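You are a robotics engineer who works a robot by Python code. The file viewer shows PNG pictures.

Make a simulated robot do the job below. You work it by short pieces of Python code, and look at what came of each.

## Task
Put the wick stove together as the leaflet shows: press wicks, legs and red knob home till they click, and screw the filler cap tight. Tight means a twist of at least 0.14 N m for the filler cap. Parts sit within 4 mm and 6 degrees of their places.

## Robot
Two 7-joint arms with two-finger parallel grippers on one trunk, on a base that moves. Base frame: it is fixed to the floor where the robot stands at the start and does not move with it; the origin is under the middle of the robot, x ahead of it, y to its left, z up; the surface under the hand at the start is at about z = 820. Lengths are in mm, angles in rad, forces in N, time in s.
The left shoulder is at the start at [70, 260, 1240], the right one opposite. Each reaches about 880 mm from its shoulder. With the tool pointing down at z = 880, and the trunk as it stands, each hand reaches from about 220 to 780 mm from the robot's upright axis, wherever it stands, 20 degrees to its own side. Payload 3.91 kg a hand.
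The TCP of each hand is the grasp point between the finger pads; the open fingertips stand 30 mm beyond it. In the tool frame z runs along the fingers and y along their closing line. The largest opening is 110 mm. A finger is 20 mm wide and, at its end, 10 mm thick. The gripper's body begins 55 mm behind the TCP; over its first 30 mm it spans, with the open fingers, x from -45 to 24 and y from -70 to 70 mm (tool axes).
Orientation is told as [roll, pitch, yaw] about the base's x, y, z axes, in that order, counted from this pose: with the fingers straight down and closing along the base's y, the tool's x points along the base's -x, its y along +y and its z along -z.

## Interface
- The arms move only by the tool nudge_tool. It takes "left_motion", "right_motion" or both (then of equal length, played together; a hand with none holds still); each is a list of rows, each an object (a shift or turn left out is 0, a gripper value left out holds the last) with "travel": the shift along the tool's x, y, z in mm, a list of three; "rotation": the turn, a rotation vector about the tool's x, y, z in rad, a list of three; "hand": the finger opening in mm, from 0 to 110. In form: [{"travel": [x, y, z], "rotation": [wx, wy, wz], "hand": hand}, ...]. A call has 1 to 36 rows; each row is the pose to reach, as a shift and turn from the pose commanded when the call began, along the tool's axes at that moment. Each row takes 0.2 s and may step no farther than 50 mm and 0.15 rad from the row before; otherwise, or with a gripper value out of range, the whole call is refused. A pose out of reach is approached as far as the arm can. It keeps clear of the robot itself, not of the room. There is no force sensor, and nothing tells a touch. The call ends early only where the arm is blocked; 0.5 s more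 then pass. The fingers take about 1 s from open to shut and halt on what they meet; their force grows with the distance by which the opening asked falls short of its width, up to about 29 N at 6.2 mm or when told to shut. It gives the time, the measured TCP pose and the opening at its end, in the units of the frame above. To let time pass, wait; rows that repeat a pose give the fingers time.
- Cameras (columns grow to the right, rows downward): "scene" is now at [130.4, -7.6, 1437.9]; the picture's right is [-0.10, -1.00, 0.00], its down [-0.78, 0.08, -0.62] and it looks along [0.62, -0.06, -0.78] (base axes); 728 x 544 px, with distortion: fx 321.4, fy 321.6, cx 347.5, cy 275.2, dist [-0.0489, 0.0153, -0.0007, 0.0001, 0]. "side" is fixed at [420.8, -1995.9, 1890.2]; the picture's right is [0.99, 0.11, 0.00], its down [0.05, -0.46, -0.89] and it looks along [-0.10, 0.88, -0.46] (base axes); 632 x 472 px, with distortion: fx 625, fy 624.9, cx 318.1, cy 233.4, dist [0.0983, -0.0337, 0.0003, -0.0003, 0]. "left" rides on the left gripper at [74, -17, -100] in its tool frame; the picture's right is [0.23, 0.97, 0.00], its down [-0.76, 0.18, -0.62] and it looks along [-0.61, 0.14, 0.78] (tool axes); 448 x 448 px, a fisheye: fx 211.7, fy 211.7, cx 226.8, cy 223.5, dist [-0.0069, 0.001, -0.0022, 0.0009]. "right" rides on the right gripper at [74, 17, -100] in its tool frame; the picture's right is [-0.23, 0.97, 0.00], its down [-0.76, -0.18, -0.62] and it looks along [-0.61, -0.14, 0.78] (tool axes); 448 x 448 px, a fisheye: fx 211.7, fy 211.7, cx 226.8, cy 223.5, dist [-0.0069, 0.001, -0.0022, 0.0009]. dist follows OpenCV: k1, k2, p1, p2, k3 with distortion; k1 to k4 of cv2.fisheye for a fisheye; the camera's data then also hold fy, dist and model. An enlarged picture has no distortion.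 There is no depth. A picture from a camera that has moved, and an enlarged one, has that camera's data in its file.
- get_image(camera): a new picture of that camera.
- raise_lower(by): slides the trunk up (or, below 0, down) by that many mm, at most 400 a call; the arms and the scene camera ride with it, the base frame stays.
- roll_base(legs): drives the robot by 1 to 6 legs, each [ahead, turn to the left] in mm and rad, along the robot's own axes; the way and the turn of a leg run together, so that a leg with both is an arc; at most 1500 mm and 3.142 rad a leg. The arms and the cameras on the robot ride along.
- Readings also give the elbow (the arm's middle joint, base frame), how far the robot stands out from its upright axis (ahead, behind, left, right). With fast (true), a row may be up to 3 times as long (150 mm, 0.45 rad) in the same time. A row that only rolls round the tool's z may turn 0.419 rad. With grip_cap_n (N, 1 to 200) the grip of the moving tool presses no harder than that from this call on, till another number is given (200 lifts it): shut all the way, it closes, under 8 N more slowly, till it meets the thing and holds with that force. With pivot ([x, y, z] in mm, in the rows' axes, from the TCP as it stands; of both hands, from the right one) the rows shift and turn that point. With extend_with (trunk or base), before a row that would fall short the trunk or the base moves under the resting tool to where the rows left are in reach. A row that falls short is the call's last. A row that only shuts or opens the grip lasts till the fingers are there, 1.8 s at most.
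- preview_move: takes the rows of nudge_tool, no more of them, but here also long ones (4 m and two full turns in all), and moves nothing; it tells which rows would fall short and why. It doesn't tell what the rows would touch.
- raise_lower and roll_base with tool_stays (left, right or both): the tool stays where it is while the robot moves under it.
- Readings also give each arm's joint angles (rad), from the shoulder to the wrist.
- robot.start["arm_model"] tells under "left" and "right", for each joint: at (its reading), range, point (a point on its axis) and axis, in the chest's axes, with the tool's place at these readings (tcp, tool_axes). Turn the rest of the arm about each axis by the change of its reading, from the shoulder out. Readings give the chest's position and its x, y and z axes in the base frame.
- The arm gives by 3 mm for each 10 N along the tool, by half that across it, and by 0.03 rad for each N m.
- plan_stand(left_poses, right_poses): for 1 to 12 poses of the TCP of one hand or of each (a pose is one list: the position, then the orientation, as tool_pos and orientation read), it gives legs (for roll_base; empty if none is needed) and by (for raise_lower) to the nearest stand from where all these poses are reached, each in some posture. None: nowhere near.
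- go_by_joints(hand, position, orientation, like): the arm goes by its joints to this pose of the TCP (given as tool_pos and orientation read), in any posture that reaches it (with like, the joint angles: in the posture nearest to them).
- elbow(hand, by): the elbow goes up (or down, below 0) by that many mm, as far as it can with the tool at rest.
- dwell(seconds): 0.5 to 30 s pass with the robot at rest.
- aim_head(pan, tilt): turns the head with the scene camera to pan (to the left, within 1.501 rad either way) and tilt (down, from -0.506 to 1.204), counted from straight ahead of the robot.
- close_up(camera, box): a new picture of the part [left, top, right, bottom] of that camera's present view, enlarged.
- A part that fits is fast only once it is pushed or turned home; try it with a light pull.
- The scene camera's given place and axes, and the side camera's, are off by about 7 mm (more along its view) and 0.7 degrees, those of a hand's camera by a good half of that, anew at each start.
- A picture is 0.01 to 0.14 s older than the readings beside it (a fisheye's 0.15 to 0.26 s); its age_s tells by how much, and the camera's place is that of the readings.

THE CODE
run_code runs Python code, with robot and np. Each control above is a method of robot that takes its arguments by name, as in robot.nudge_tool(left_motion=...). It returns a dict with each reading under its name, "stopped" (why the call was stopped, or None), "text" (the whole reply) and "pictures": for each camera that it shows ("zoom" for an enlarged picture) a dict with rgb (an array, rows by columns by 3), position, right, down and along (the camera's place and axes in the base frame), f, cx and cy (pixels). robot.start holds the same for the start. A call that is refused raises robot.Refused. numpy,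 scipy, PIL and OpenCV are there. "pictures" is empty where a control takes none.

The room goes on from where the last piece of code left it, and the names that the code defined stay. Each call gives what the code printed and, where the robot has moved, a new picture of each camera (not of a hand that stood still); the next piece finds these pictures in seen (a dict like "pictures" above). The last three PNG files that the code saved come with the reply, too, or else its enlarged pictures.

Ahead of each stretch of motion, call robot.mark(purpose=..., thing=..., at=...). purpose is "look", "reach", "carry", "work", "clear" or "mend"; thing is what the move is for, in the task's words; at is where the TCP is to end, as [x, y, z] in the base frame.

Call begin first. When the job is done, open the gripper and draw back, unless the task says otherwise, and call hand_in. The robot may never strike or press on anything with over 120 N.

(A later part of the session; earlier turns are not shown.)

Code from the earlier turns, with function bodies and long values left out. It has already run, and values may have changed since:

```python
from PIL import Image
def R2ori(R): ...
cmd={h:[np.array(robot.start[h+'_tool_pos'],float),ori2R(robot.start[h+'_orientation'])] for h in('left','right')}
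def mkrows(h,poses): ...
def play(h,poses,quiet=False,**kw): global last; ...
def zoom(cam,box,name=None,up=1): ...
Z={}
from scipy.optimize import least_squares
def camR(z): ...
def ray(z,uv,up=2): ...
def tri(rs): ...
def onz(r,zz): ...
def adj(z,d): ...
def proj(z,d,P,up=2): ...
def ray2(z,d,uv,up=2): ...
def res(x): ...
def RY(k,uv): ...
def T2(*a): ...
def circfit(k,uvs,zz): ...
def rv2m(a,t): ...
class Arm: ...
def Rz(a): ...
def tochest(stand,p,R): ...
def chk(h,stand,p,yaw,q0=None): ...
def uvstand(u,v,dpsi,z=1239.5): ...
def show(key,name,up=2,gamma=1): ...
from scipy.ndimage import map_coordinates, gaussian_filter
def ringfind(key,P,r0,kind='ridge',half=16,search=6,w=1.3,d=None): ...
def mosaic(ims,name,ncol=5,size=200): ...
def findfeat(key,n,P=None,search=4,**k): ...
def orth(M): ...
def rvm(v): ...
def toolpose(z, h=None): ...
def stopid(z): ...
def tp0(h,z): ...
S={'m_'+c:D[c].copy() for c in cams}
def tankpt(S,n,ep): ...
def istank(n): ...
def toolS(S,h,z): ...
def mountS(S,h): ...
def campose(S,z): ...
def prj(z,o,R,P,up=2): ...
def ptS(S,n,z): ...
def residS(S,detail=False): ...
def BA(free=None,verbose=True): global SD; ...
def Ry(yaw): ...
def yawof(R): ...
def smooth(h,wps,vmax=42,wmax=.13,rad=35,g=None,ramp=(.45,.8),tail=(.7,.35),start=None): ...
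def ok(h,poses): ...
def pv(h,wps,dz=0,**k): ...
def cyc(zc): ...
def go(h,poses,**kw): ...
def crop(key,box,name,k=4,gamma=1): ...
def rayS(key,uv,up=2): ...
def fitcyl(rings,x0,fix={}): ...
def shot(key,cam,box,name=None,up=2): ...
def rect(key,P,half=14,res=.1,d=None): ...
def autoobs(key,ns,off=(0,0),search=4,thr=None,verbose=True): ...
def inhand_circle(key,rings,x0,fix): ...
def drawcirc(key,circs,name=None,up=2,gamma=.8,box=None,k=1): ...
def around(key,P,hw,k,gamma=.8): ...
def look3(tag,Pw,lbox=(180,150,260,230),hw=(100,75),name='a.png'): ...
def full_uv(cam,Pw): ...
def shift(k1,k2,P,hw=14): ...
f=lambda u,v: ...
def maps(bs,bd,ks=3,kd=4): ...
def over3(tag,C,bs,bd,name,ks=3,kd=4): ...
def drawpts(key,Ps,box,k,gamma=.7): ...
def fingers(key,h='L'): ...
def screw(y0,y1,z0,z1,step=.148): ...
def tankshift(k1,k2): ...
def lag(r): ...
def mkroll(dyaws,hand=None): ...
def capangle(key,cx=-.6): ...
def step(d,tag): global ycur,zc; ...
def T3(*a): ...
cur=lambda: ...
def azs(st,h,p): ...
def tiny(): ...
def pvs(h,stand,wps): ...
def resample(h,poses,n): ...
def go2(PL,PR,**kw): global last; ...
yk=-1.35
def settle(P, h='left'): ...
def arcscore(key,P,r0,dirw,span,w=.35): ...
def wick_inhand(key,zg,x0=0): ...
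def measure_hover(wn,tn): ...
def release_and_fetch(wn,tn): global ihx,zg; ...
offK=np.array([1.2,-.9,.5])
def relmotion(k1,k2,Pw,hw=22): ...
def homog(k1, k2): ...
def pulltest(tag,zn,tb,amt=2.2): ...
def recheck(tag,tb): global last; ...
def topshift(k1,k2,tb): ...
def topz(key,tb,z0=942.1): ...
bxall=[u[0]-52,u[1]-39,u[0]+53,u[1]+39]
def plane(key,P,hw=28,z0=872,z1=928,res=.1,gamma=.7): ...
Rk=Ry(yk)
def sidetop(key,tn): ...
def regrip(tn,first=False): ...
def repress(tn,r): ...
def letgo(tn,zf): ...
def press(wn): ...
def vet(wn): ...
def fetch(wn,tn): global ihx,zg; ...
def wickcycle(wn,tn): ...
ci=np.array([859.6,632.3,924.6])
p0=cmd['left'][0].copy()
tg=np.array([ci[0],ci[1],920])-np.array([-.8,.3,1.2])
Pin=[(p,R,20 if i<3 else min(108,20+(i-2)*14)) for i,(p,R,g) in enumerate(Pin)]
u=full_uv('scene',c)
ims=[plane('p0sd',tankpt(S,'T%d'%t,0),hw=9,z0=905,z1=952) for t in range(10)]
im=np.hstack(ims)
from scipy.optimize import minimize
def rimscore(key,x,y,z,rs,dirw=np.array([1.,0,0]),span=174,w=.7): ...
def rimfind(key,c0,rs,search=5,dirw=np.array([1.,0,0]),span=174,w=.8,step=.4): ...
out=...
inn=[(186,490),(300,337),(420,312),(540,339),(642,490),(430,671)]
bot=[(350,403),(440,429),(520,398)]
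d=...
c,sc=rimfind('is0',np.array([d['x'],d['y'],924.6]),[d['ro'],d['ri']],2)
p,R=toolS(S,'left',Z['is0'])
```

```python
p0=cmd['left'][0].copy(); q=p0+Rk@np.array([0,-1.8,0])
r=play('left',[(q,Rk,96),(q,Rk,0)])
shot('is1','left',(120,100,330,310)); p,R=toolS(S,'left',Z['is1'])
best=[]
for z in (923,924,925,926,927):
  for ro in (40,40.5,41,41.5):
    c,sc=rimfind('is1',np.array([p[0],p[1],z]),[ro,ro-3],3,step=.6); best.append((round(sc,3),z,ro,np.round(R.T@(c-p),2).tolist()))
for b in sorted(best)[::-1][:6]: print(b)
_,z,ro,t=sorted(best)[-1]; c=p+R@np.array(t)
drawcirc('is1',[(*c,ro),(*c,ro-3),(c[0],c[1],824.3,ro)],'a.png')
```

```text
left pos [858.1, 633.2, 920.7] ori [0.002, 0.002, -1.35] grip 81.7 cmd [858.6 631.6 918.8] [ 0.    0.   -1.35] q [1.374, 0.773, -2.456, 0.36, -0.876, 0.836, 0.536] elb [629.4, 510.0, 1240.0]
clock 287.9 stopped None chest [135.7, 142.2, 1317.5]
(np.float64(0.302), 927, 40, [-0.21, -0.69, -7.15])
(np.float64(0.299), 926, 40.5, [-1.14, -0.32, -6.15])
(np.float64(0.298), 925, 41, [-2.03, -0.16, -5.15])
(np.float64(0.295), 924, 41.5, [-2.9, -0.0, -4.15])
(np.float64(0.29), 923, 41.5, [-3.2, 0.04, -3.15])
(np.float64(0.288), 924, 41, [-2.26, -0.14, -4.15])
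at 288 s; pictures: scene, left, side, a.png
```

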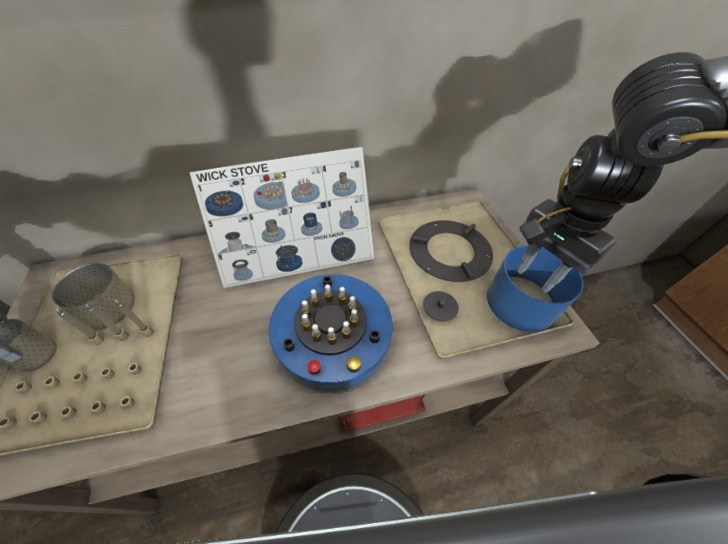

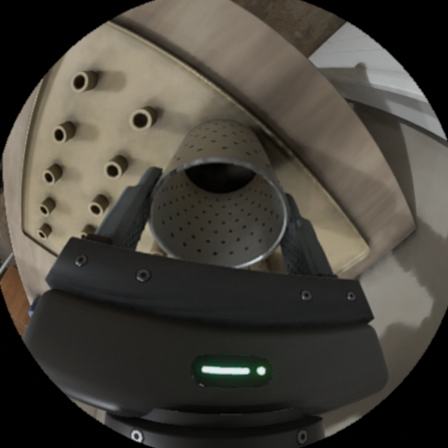

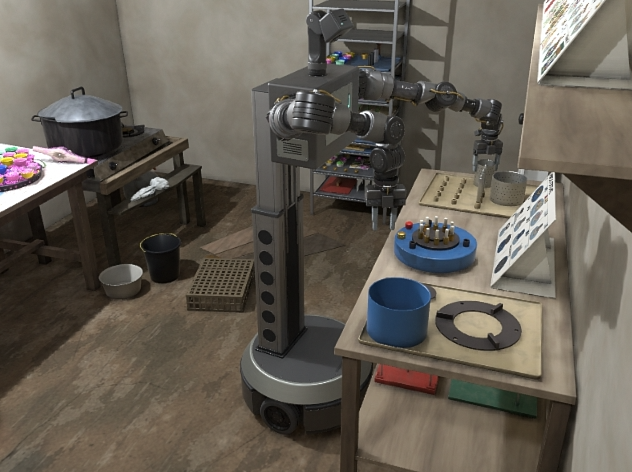

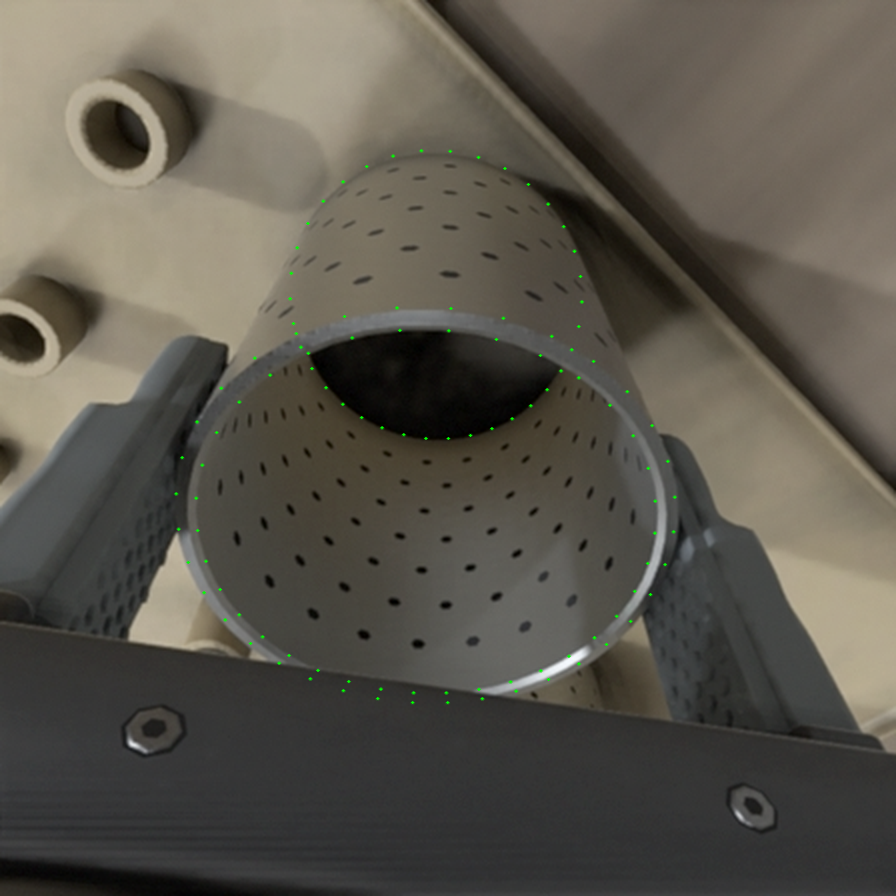

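```python
TC=np.mean([tankpt(S,'T%d'%t,0) for t in range(10)],0); print(TC)
ih=np.array([-2.7,0,95.7]); p0=cmd['left'][0].copy()
tg=np.array([TC[0],TC[1],951])-Rk@ih-offK
robot.mark(purpose='carry',thing='inner sleeve',at=[tg[0],tg[1],985])
P=smooth('left',[([p0[0],p0[1],1092],yk),([tg[0],tg[1],1092],yk),(tg,yk)],rad=[45,40],vmax=42,ramp=(.25,.55,.8),tail=(.6,.35,.12))
print(np.round([p for p,_,_ in P]))
r=go('left',settle(P))
def tankviews(tag,Pw,lbox=(120,90,330,300)):
    shot(tag,'left' if hand=='left' else 'right',lbox)
    u=full_uv('scene',Pw); shot(tag+'s','scene',[u[0]-60,u[1]-45,u[0]+61,u[1]+45]); u=full_uv('side',Pw); shot(tag+'sd','side',[u[0]-52,u[1]-39,u[0]+53,u[1]+39])
hand='left'; tankviews('is2',np.array([TC[0],TC[1],950]))
p,R=toolS(S,'left',Z['is2']); b=p+R@ih; t=p+R@np.array([-2.7,0,-4.2]); print('bottom',b,'top',t)
C=[(*b,41.5),(*t,41.5)]+[(*tankpt(S,'T%d'%k,0),7.7) for k in range(10)]
drawcirc('is2',C+[(*b,38.5)],'a.png'); drawcirc('is2s',C,'b.png'); drawcirc('is2sd',C,'c.png')
```

```text
[613.22 -26.22 913.28]
[[ 859.  632.  929.]
 [ 859.  632.  952.]
 [ 859.  632.  985.]
 [ 859.  632. 1026.]
 [ 858.  629. 1066.]
 [ 847.  601. 1091.]
 [ 833.  562. 1092.]
 [ 818.  524. 1092.]
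 [ 803.  486. 1092.]
 [ 789.  447. 1092.]
 [ 774.  409. 1092.]
 [ 760.  370. 1092.]
 [ 745.  332. 1092.]
 [ 731.  293. 1092.]
 [ 716.  255. 1092.]
 [ 702.  217. 1092.]
 [ 687.  178. 1092.]
 [ 673.  140. 1092.]
 [ 658.  101. 1092.]
 [ 644.   63. 1092.]
 [ 629.   24. 1092.]
 [ 615.  -13. 1086.]
 [ 611.  -23. 1066.]
 [ 611.  -23. 1051.]
 [ 611.  -23. 1046.]]
left pos [613.1, -21.4, 1046.9] ori [0.002, 0.002, -1.35] grip 81.7 cmd [ 611.4  -22.7 1046.2] [ 0.    0.   -1.35] q [1.794, -0.028, -1.946, 1.557, -1.192, 0.227, 2.147] elb [623.7, 202.8, 1389.3]
clock 293.8 stopped None chest [136.0, 141.6, 1316.6]
bottom [614.8  -24.44 950.47] top [ 614.7   -24.47 1050.37]
at 294 s; pictures: scene, left, side, a.png, b.png, c.png
```

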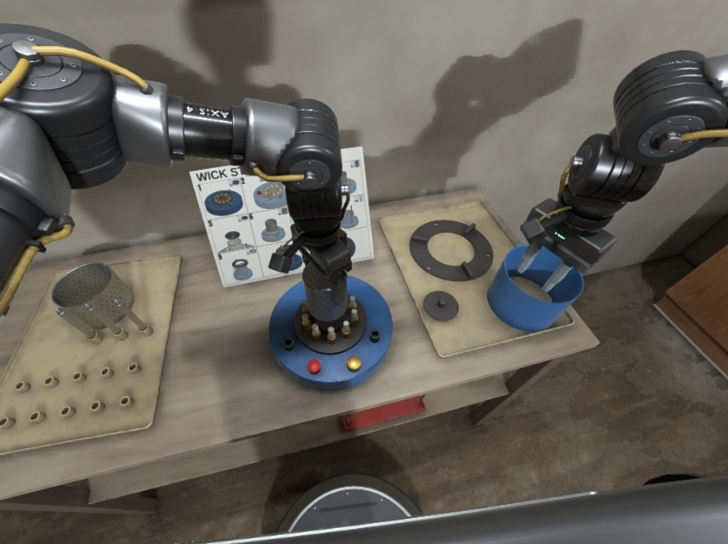

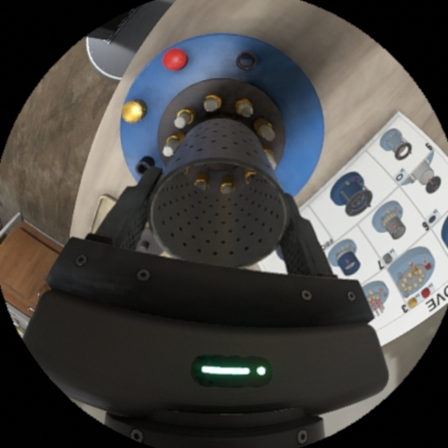

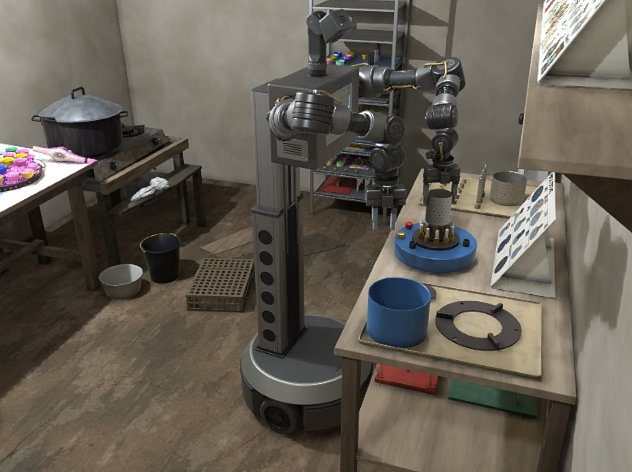

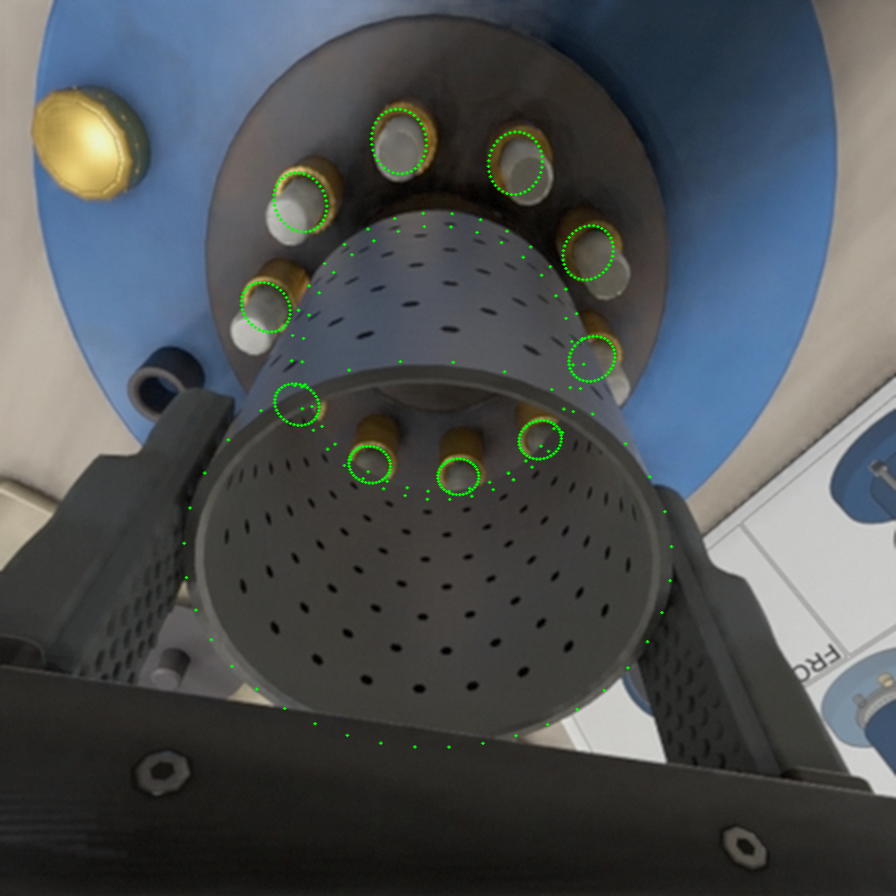

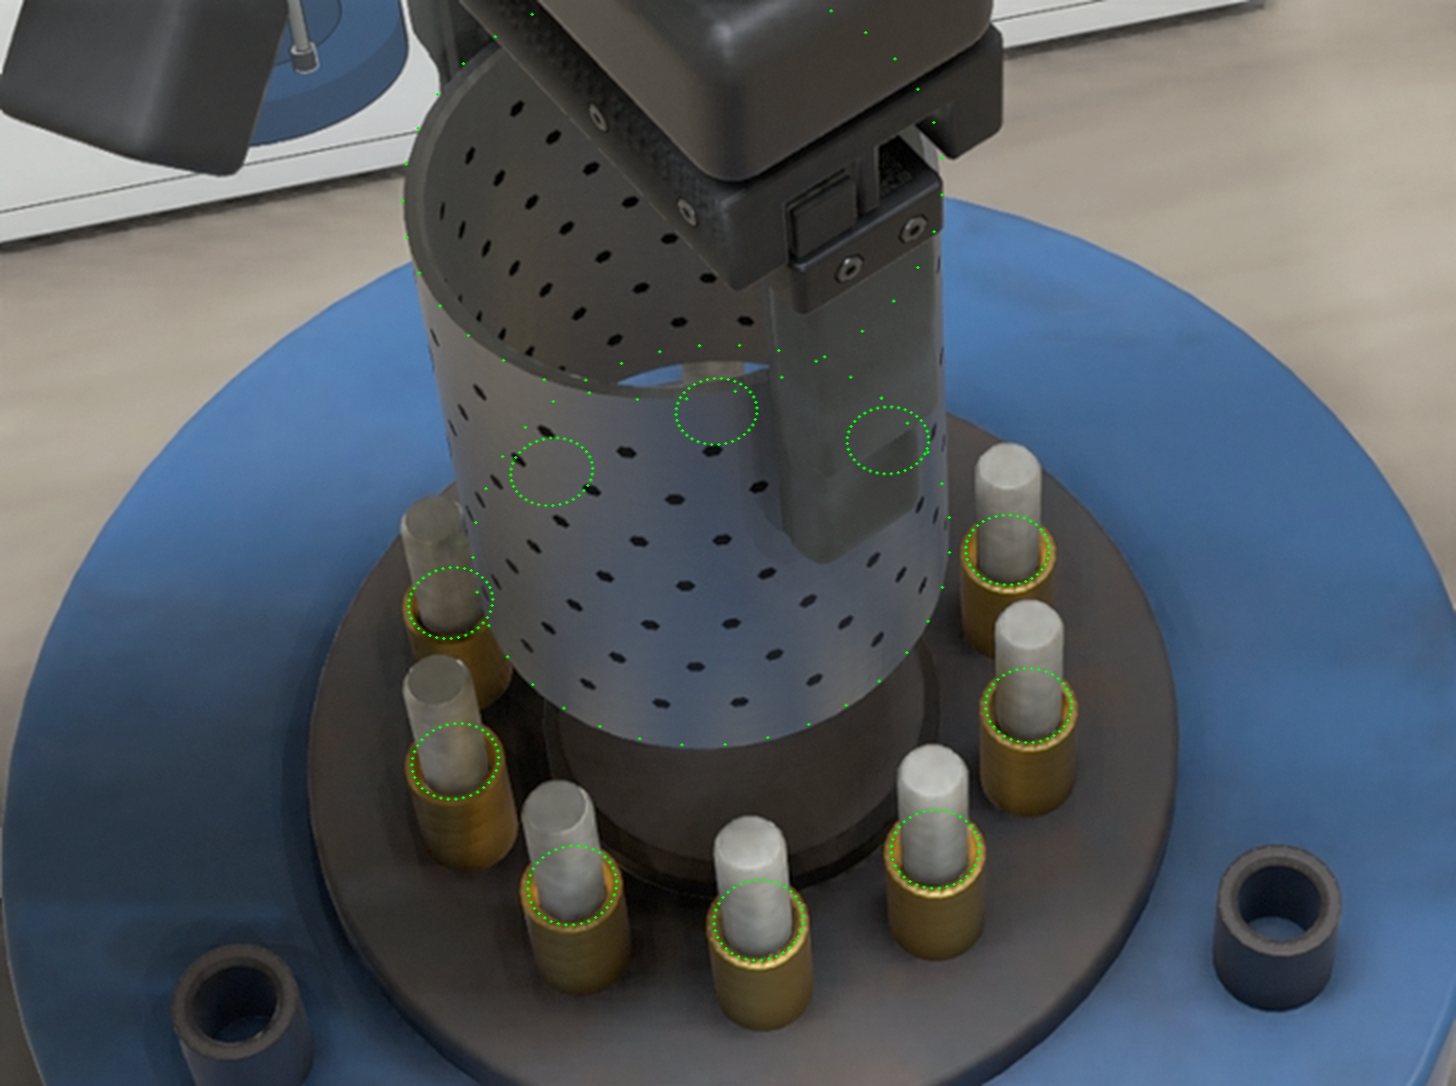

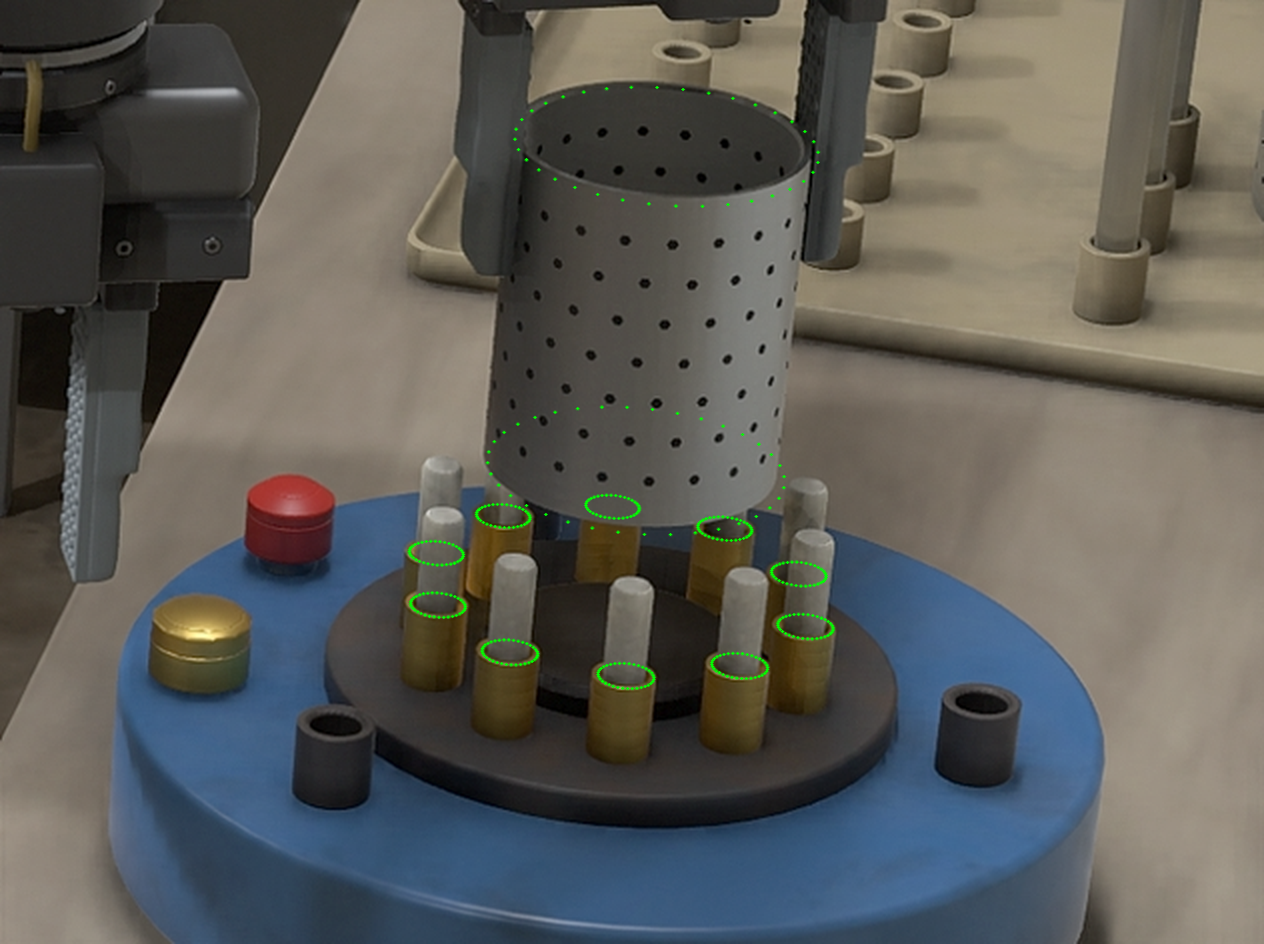

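```python
def camdir(key,P):
    d=campose(S,Z[key])[0]-P; d[2]=0; return d/np.linalg.norm(d)
def edgepts(key,c,r,dirw,span,n=25,sw=2.5,w=.5):
    """strongest edge along the radial direction, for points on an arc; returns uv in 2x pixels"""
    z=Z[key]; arcscore(key,c[None],r,dirw,10); o,R=campose(S,z); th=np.arctan2(dirw[1],dirw[0])+np.radians(np.linspace(-span,span,n)); out=[]
    for t in th:
        tt=t+np.radians(np.linspace(-1.5,1.5,5)); e=np.stack([np.cos(tt),np.sin(tt),0*tt],1); rr=r+np.arange(-sw,sw+.01,.1)
        uv=prj(z,o,R,(c+rr[:,None,None]*e).reshape(-1,3),1); v=np.stack([map_coordinates(z['_L'][...,j],[uv[:,1],uv[:,0]],order=1,mode='nearest') for j in range(3)],1).reshape(len(rr),5,3).mean(1)
        g=np.linalg.norm(np.gradient(gaussian_filter(v,(2,0)),axis=0),axis=1); i=g[2:-2].argmax()+2
        if 2<i<len(rr)-3: out.append(prj(z,o,R,c+rr[i]*np.array([np.cos(t),np.sin(t),0]),2)[0])
    return out
def fitring(items,c0,r0,fix={},it=2):
    """items: (key,dirw,span,sw)"""
    d=dict(x=c0[0],y=c0[1],z=c0[2],r=r0); d.update(fix)
    for k in range(it):
        c=np.array([d['x'],d['y'],d['z']]); RS=[rayS(key,u) for key,dw,sp_,sw in items for u in edgepts(key,c,d['r'],dw,sp_,sw=sw if k==0 else min(sw,1.8))]
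        ks=[k_ for k_ in 'xyzr' if k_ not in fix]
        def f(x):
            e=dict(d); e.update(zip(ks,x)); out=[]
            for o,v in RS:
                p=onz((o,v),e['z']); w=p[:2]-[e['x'],e['y']]; n=np.linalg.norm(w); w/=n; m=np.cross([-w[1],w[0],0],v); m/=np.linalg.norm(m); out.append((n-e['r'])*abs(m[:2]@w))
            return np.array(out)
        s=least_squares(f,[d[k_] for k_ in ks],loss='cauchy',f_scale=.25); d.update(zip(ks,s.x))
    return np.array([d['x'],d['y'],d['z']]),float(d['r']),round(float(np.median(np.abs(s.fun))),2),len(RS)
b0=b+[0,0,2]
res=fitring([('is2',camdir('is2',b0),55,2.5),('is2s',camdir('is2s',b0),85,2.5),('is2sd',camdir('is2sd',b0),88,3)],b0,40.7); print('bottom',res)
t0=t+[0,0,2]
rt=fitring([('is2',camdir('is2',t0),110,1.5),('is2s',np.array([-.5,.85,0]),50,1.5),('is2sd',-camdir('is2sd',t0),60,2)],t0,40.7); print('top',rt)
C=[(*res[0],res[1]),(*rt[0],rt[1])]
Image.fromarray(np.hstack([drawcirc('is2',C,box=(150,100,750,800)),drawcirc('is2s',C,box=(380,100,980,800)),drawcirc('is2sd',C,box=(350,20,950,720))])).save('a.png')
```

```text
bottom (array([613.03, -23.68, 952.15]), 41.17939009948887, 0.14, 75)
top (array([ 613.74,  -22.33, 1051.95]), 39.52948393867872, 0.29, 74)
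at 294 s; pictures: a.png
```

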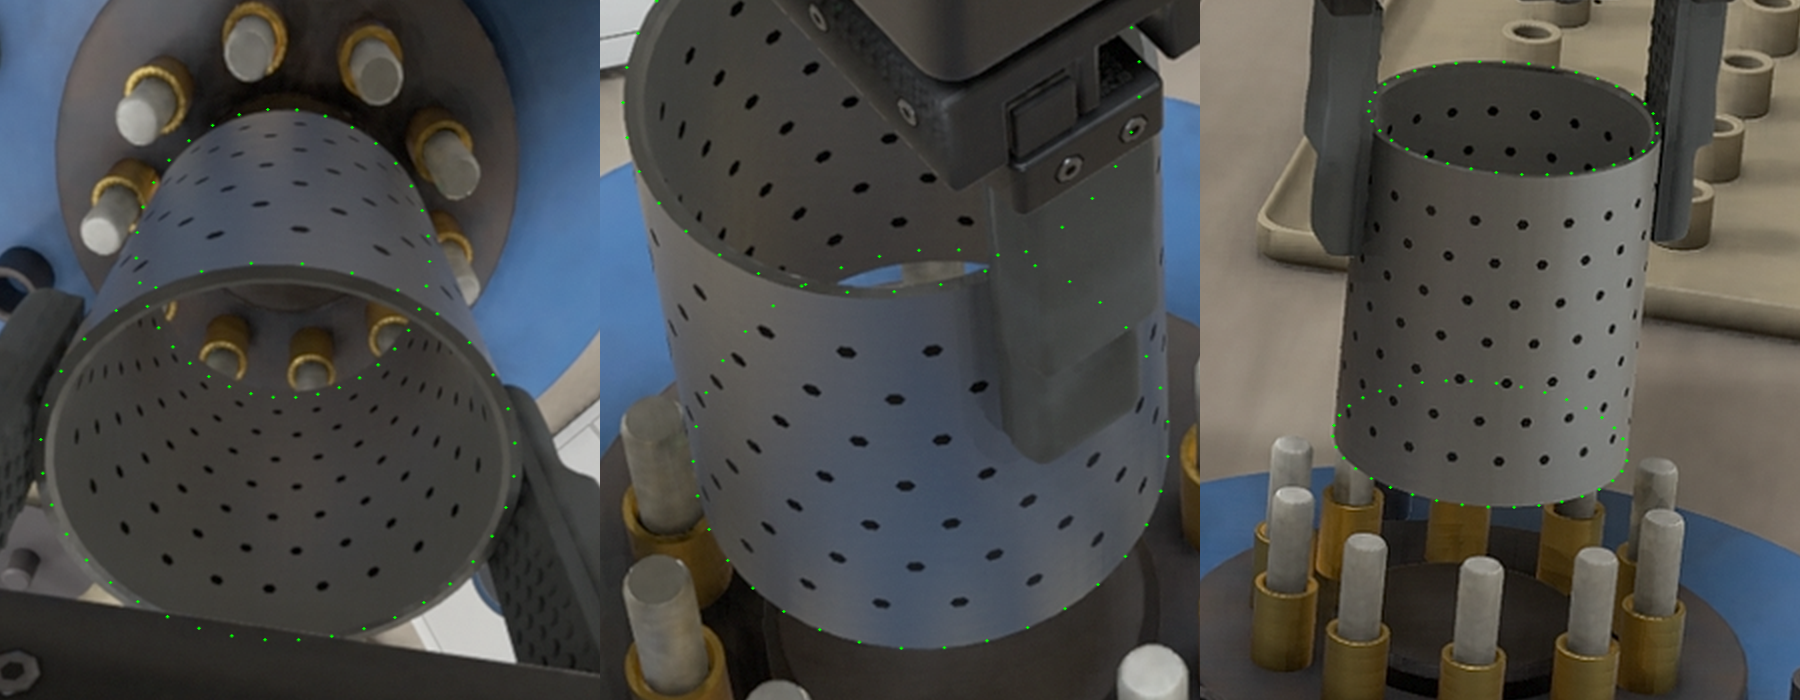

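```python
p0=cmd['left'][0].copy(); cx=np.array([.2,-2.3,0])
P=[(p0+cx*min(1,dz/9)-[0,0,dz],Rk,None) for dz in (4,11,21,31,40,46,48.5)]
r=go('left',settle(P)); tankviews('is3',np.array([TC[0],TC[1],930]))
p,R=toolS(S,'left',Z['is3']); b=p+R@ih; t=p+R@np.array([-2.7,0,-4.2]); print('bottom',b,'top',t)
C=[(TC[0],TC[1],b[2]+.5,41),(TC[0],TC[1],t[2]+.5,40.5)]+[(*tankpt(S,'T%d'%k,0),7.7) for k in range(10)]
drawcirc('is3',C,'a.png'); drawcirc('is3s',C,'b.png'); drawcirc('is3sd',C,'c.png')
```

```text
left pos [612.7, -24.2, 998.1] ori [0.002, 0.002, -1.35] grip 81.7 cmd [611.6 -25.  997.7] [ 0.    0.   -1.35] q [1.7, -0.049, -1.988, 1.503, -1.155, 0.155, 2.119] elb [626.3, 195.0, 1353.5]
clock 295.7 stopped None chest [136.0, 141.3, 1316.6]
bottom [613.39 -27.77 901.77] top [ 613.23  -27.83 1001.67]
at 296 s; pictures: scene, left, side, a.png, b.png, c.png
```

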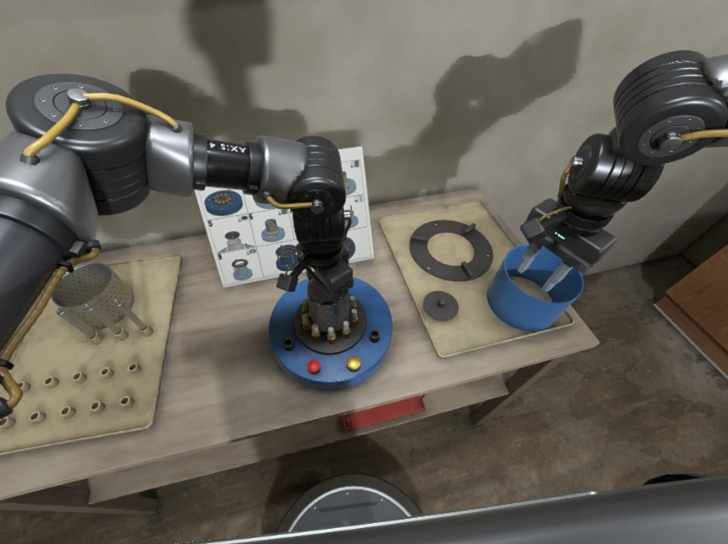

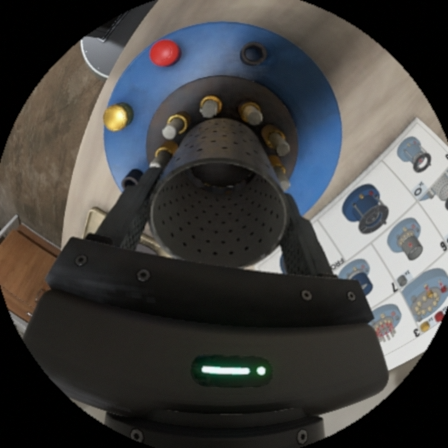

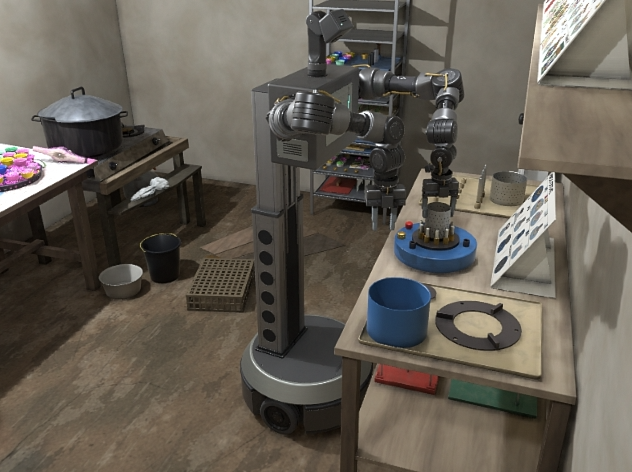

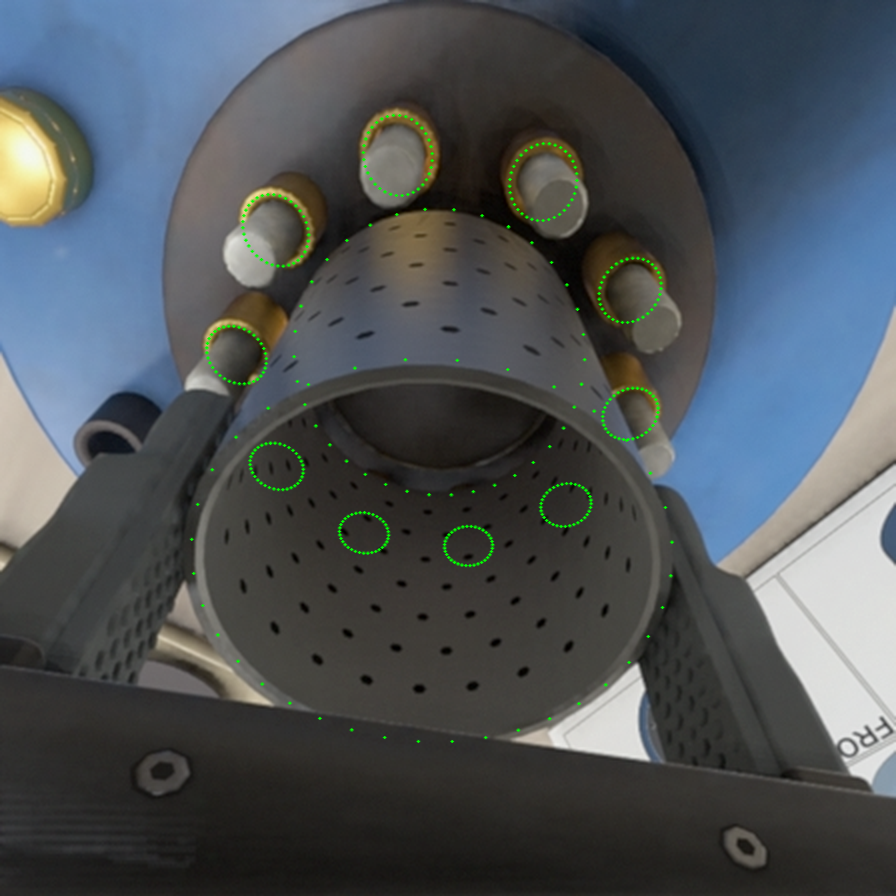

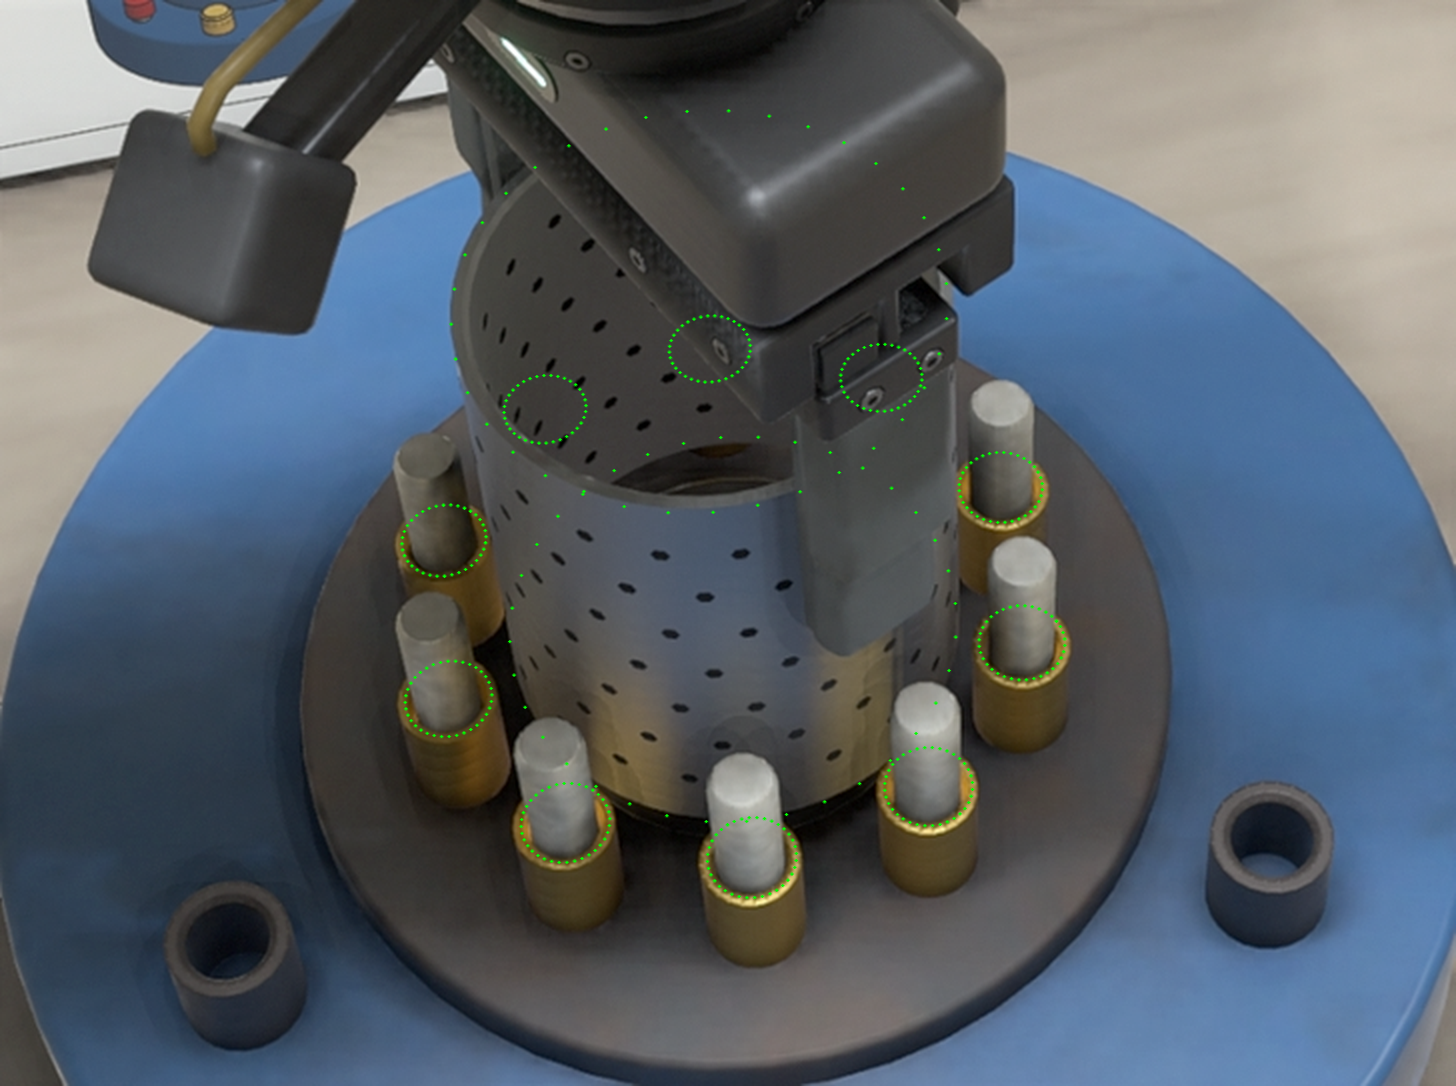

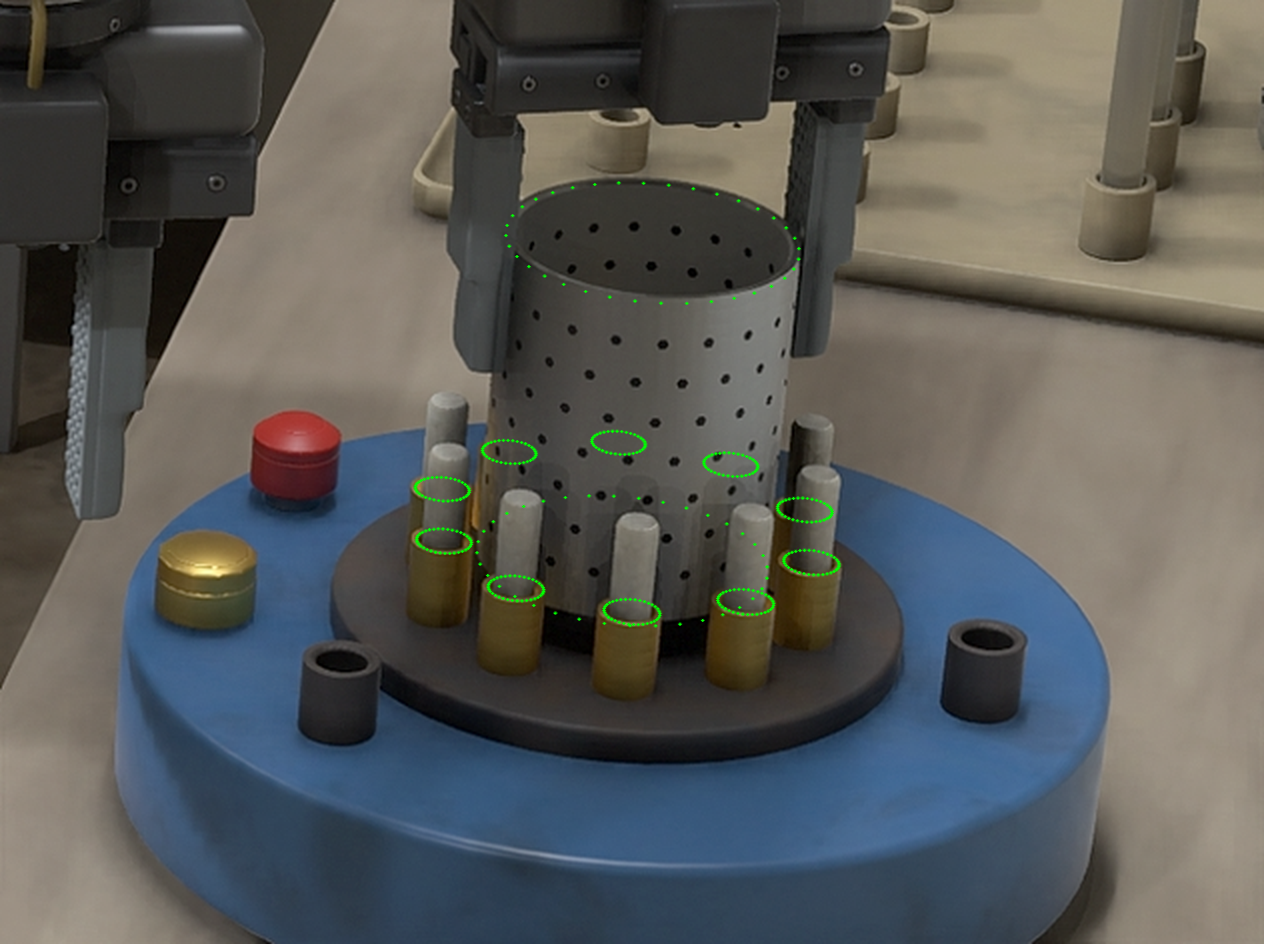

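```python
p0=cmd['left'][0].copy()
P=[(p0-[0,0,dz],Rk,None) for dz in (4,8.5,12.5,15.3,16)]
r=go('left',P); tankviews('is4',np.array([TC[0],TC[1],930]))
p,R=toolS(S,'left',Z['is4']); b=p+R@ih; t=p+R@np.array([-2.7,0,-4.2]); print('bottom',b,'top',t)
C=[(TC[0],TC[1],889,41),(TC[0],TC[1],989,40.5)]
Image.fromarray(np.hstack([drawcirc('is4',C,box=(150,100,750,800)),drawcirc('is4s',C,box=(420,200,1020,900)),drawcirc('is4sd',C,box=(350,100,950,800))])).save('a.png')
```

```text
left pos [613.9, -25.0, 983.3] ori [0.003, 0.002, -1.35] grip 81.7 cmd [611.6 -25.  981.7] [ 0.    0.   -1.35] q [1.677, -0.061, -2.019, 1.484, -1.126, 0.143, 2.114] elb [625.7, 191.3, 1343.9]
clock 296.9 stopped None chest [135.8, 141.8, 1316.1]
bottom [614.13 -28.   887.57] top [613.87 -28.03 987.47]
at 297 s; pictures: scene, left, side, a.png
```

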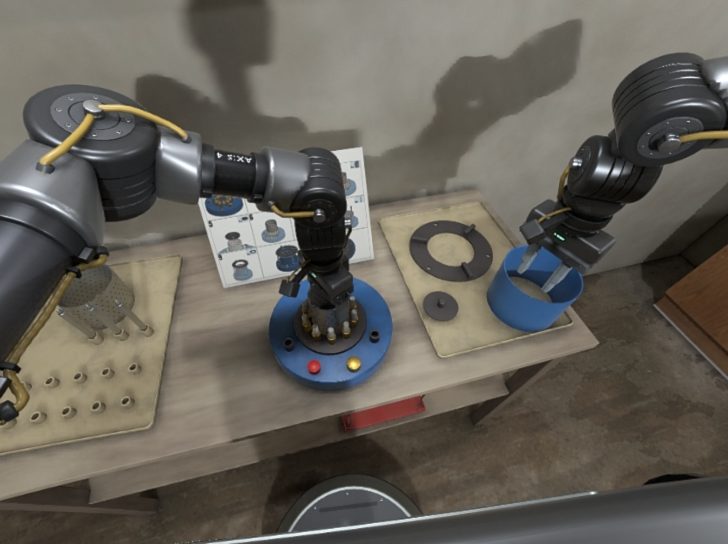

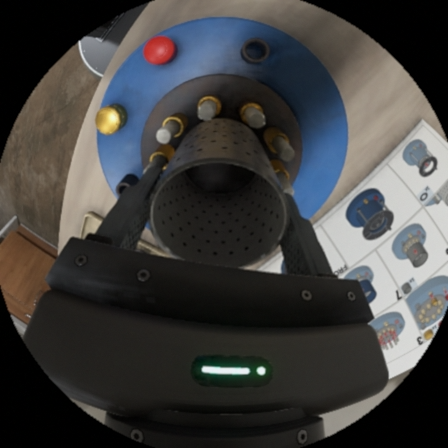

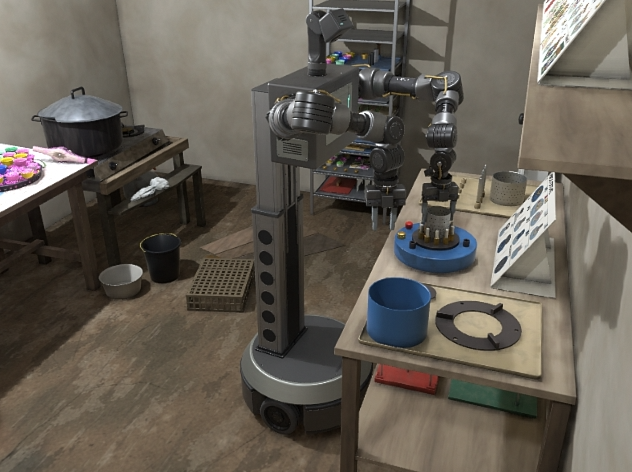

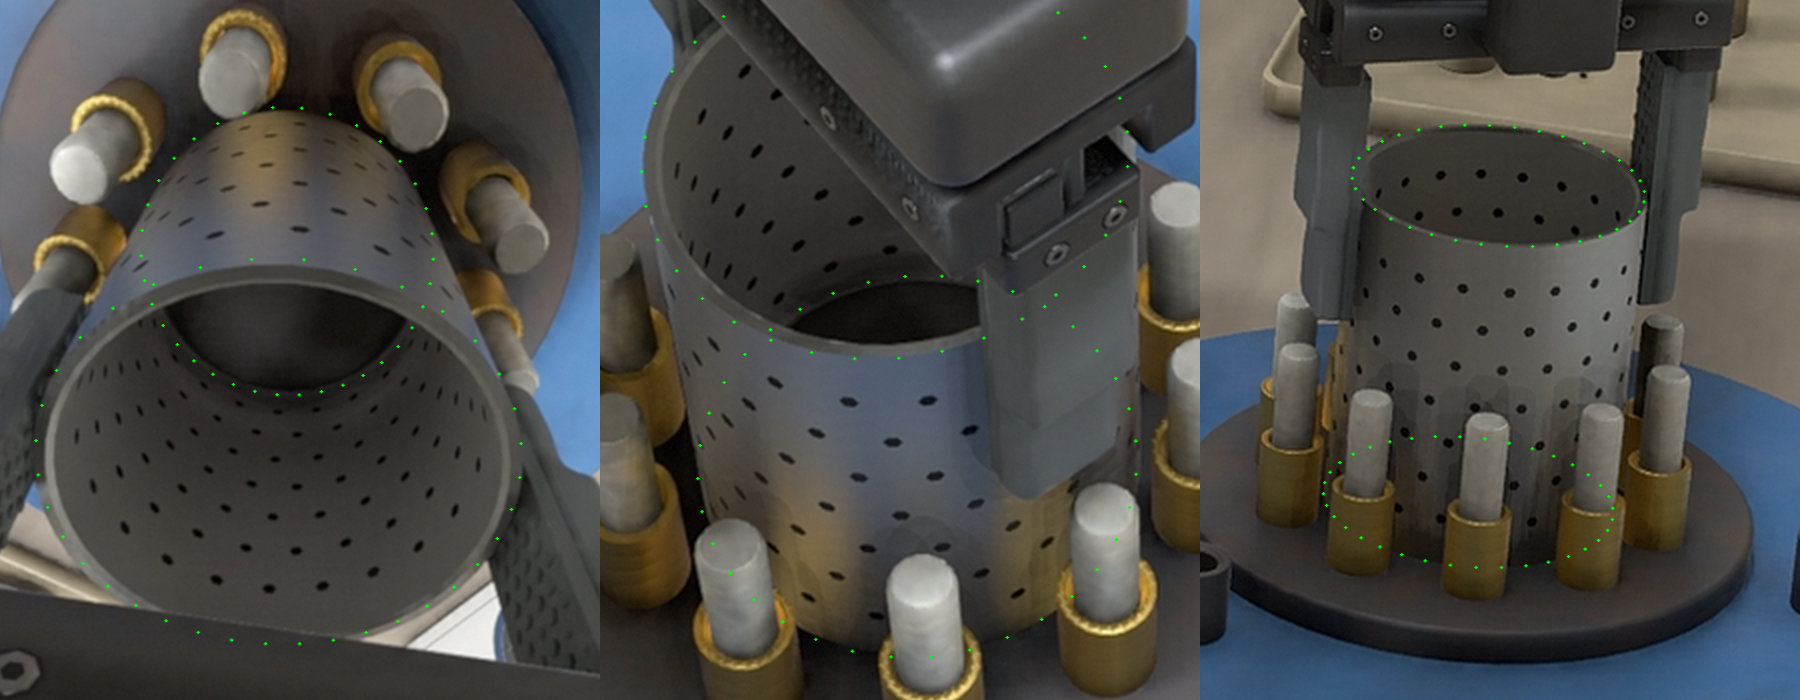

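```python
co=np.array([934.5,474.2,925.]); yo=-1.4; Ro=Ry(yo)
p0=cmd['left'][0].copy(); go_=co-Ro[:,1]*65.6; print(go_)
Pl=smooth('left',[([p0[0],p0[1],1040],yk),([go_[0],go_[1],1025],yo),([go_[0],go_[1],962],yo)],rad=[18,35],vmax=46,ramp=(.4,.7),tail=(.6,.35,.12))
Pl=[(p,R,102 if i<3 else max(22,102-(i-2)*12)) for i,(p,R,g) in enumerate(Pl)]
print(np.round([np.r_[p,g] for p,R,g in Pl]))
print(robot.preview_move(left_motion=mkrows('left',Pl))['text'][:600])
for y2 in(-1.4,-1.8,-2.2):
    pl=TC-Ry(y2)[:,1]*65.6
    W=[(np.r_[go_[:2],1030],Ro,None),(np.r_[go_[:2],933],Ro,None),(np.r_[go_[:2],1135],Ro,None),(np.r_[pl[:2],1140],Ry(y2),None),(np.r_[pl[:2],997],Ry(y2),None)]
    print(y2,robot.preview_move(left_motion=mkrows('left',W))['text'][:400])
cl=np.array([560.3,-300.5,834.8])
u=full_uv('scene',cl); shot('ld0s','scene',[u[0]-60,u[1]-45,u[0]+61,u[1]+45]); u=full_uv('side',cl); shot('ld0sd','side',[u[0]-52,u[1]-39,u[0]+53,u[1]+39])
u=full_uv('right',cl); print(u); shot('ld0','right',[u[0]-45,u[1]-45,u[0]+45,u[1]+45])
C=[(*cl,44.4),(cl[0],cl[1],853,8.5)]
drawcirc('ld0s',C,'a.png'); drawcirc('ld0sd',C,'b.png'); drawcirc('ld0',C,'c.png')
```

```text
[869.85 463.05 925.  ]
[[ 612.  -25.  999.  102.]
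 [ 612.  -24. 1029.  102.]
 [ 630.   10. 1039.  102.]
 [ 650.   48. 1038.   90.]
 [ 670.   86. 1037.   78.]
 [ 691.  124. 1035.   66.]
 [ 711.  162. 1034.   54.]
 [ 731.  200. 1033.   42.]
 [ 751.  238. 1032.   30.]
 [ 771.  277. 1031.   22.]
 [ 791.  315. 1030.   22.]
 [ 812.  353. 1028.   22.]
 [ 832.  391. 1027.   22.]
 [ 852.  429. 1026.   22.]
 [ 869.  461. 1008.   22.]
 [ 870.  463.  982.   22.]
 [ 870.  463.  967.   22.]
 [ 870.  463.  962.   22.]]
every row is in reach
-1.4 every row is in reach
-1.8 every row is in reach
-2.2 every row is in reach
[300.95  96.44]
at 297 s; pictures: scene, side, a.png, b.png, c.png
```

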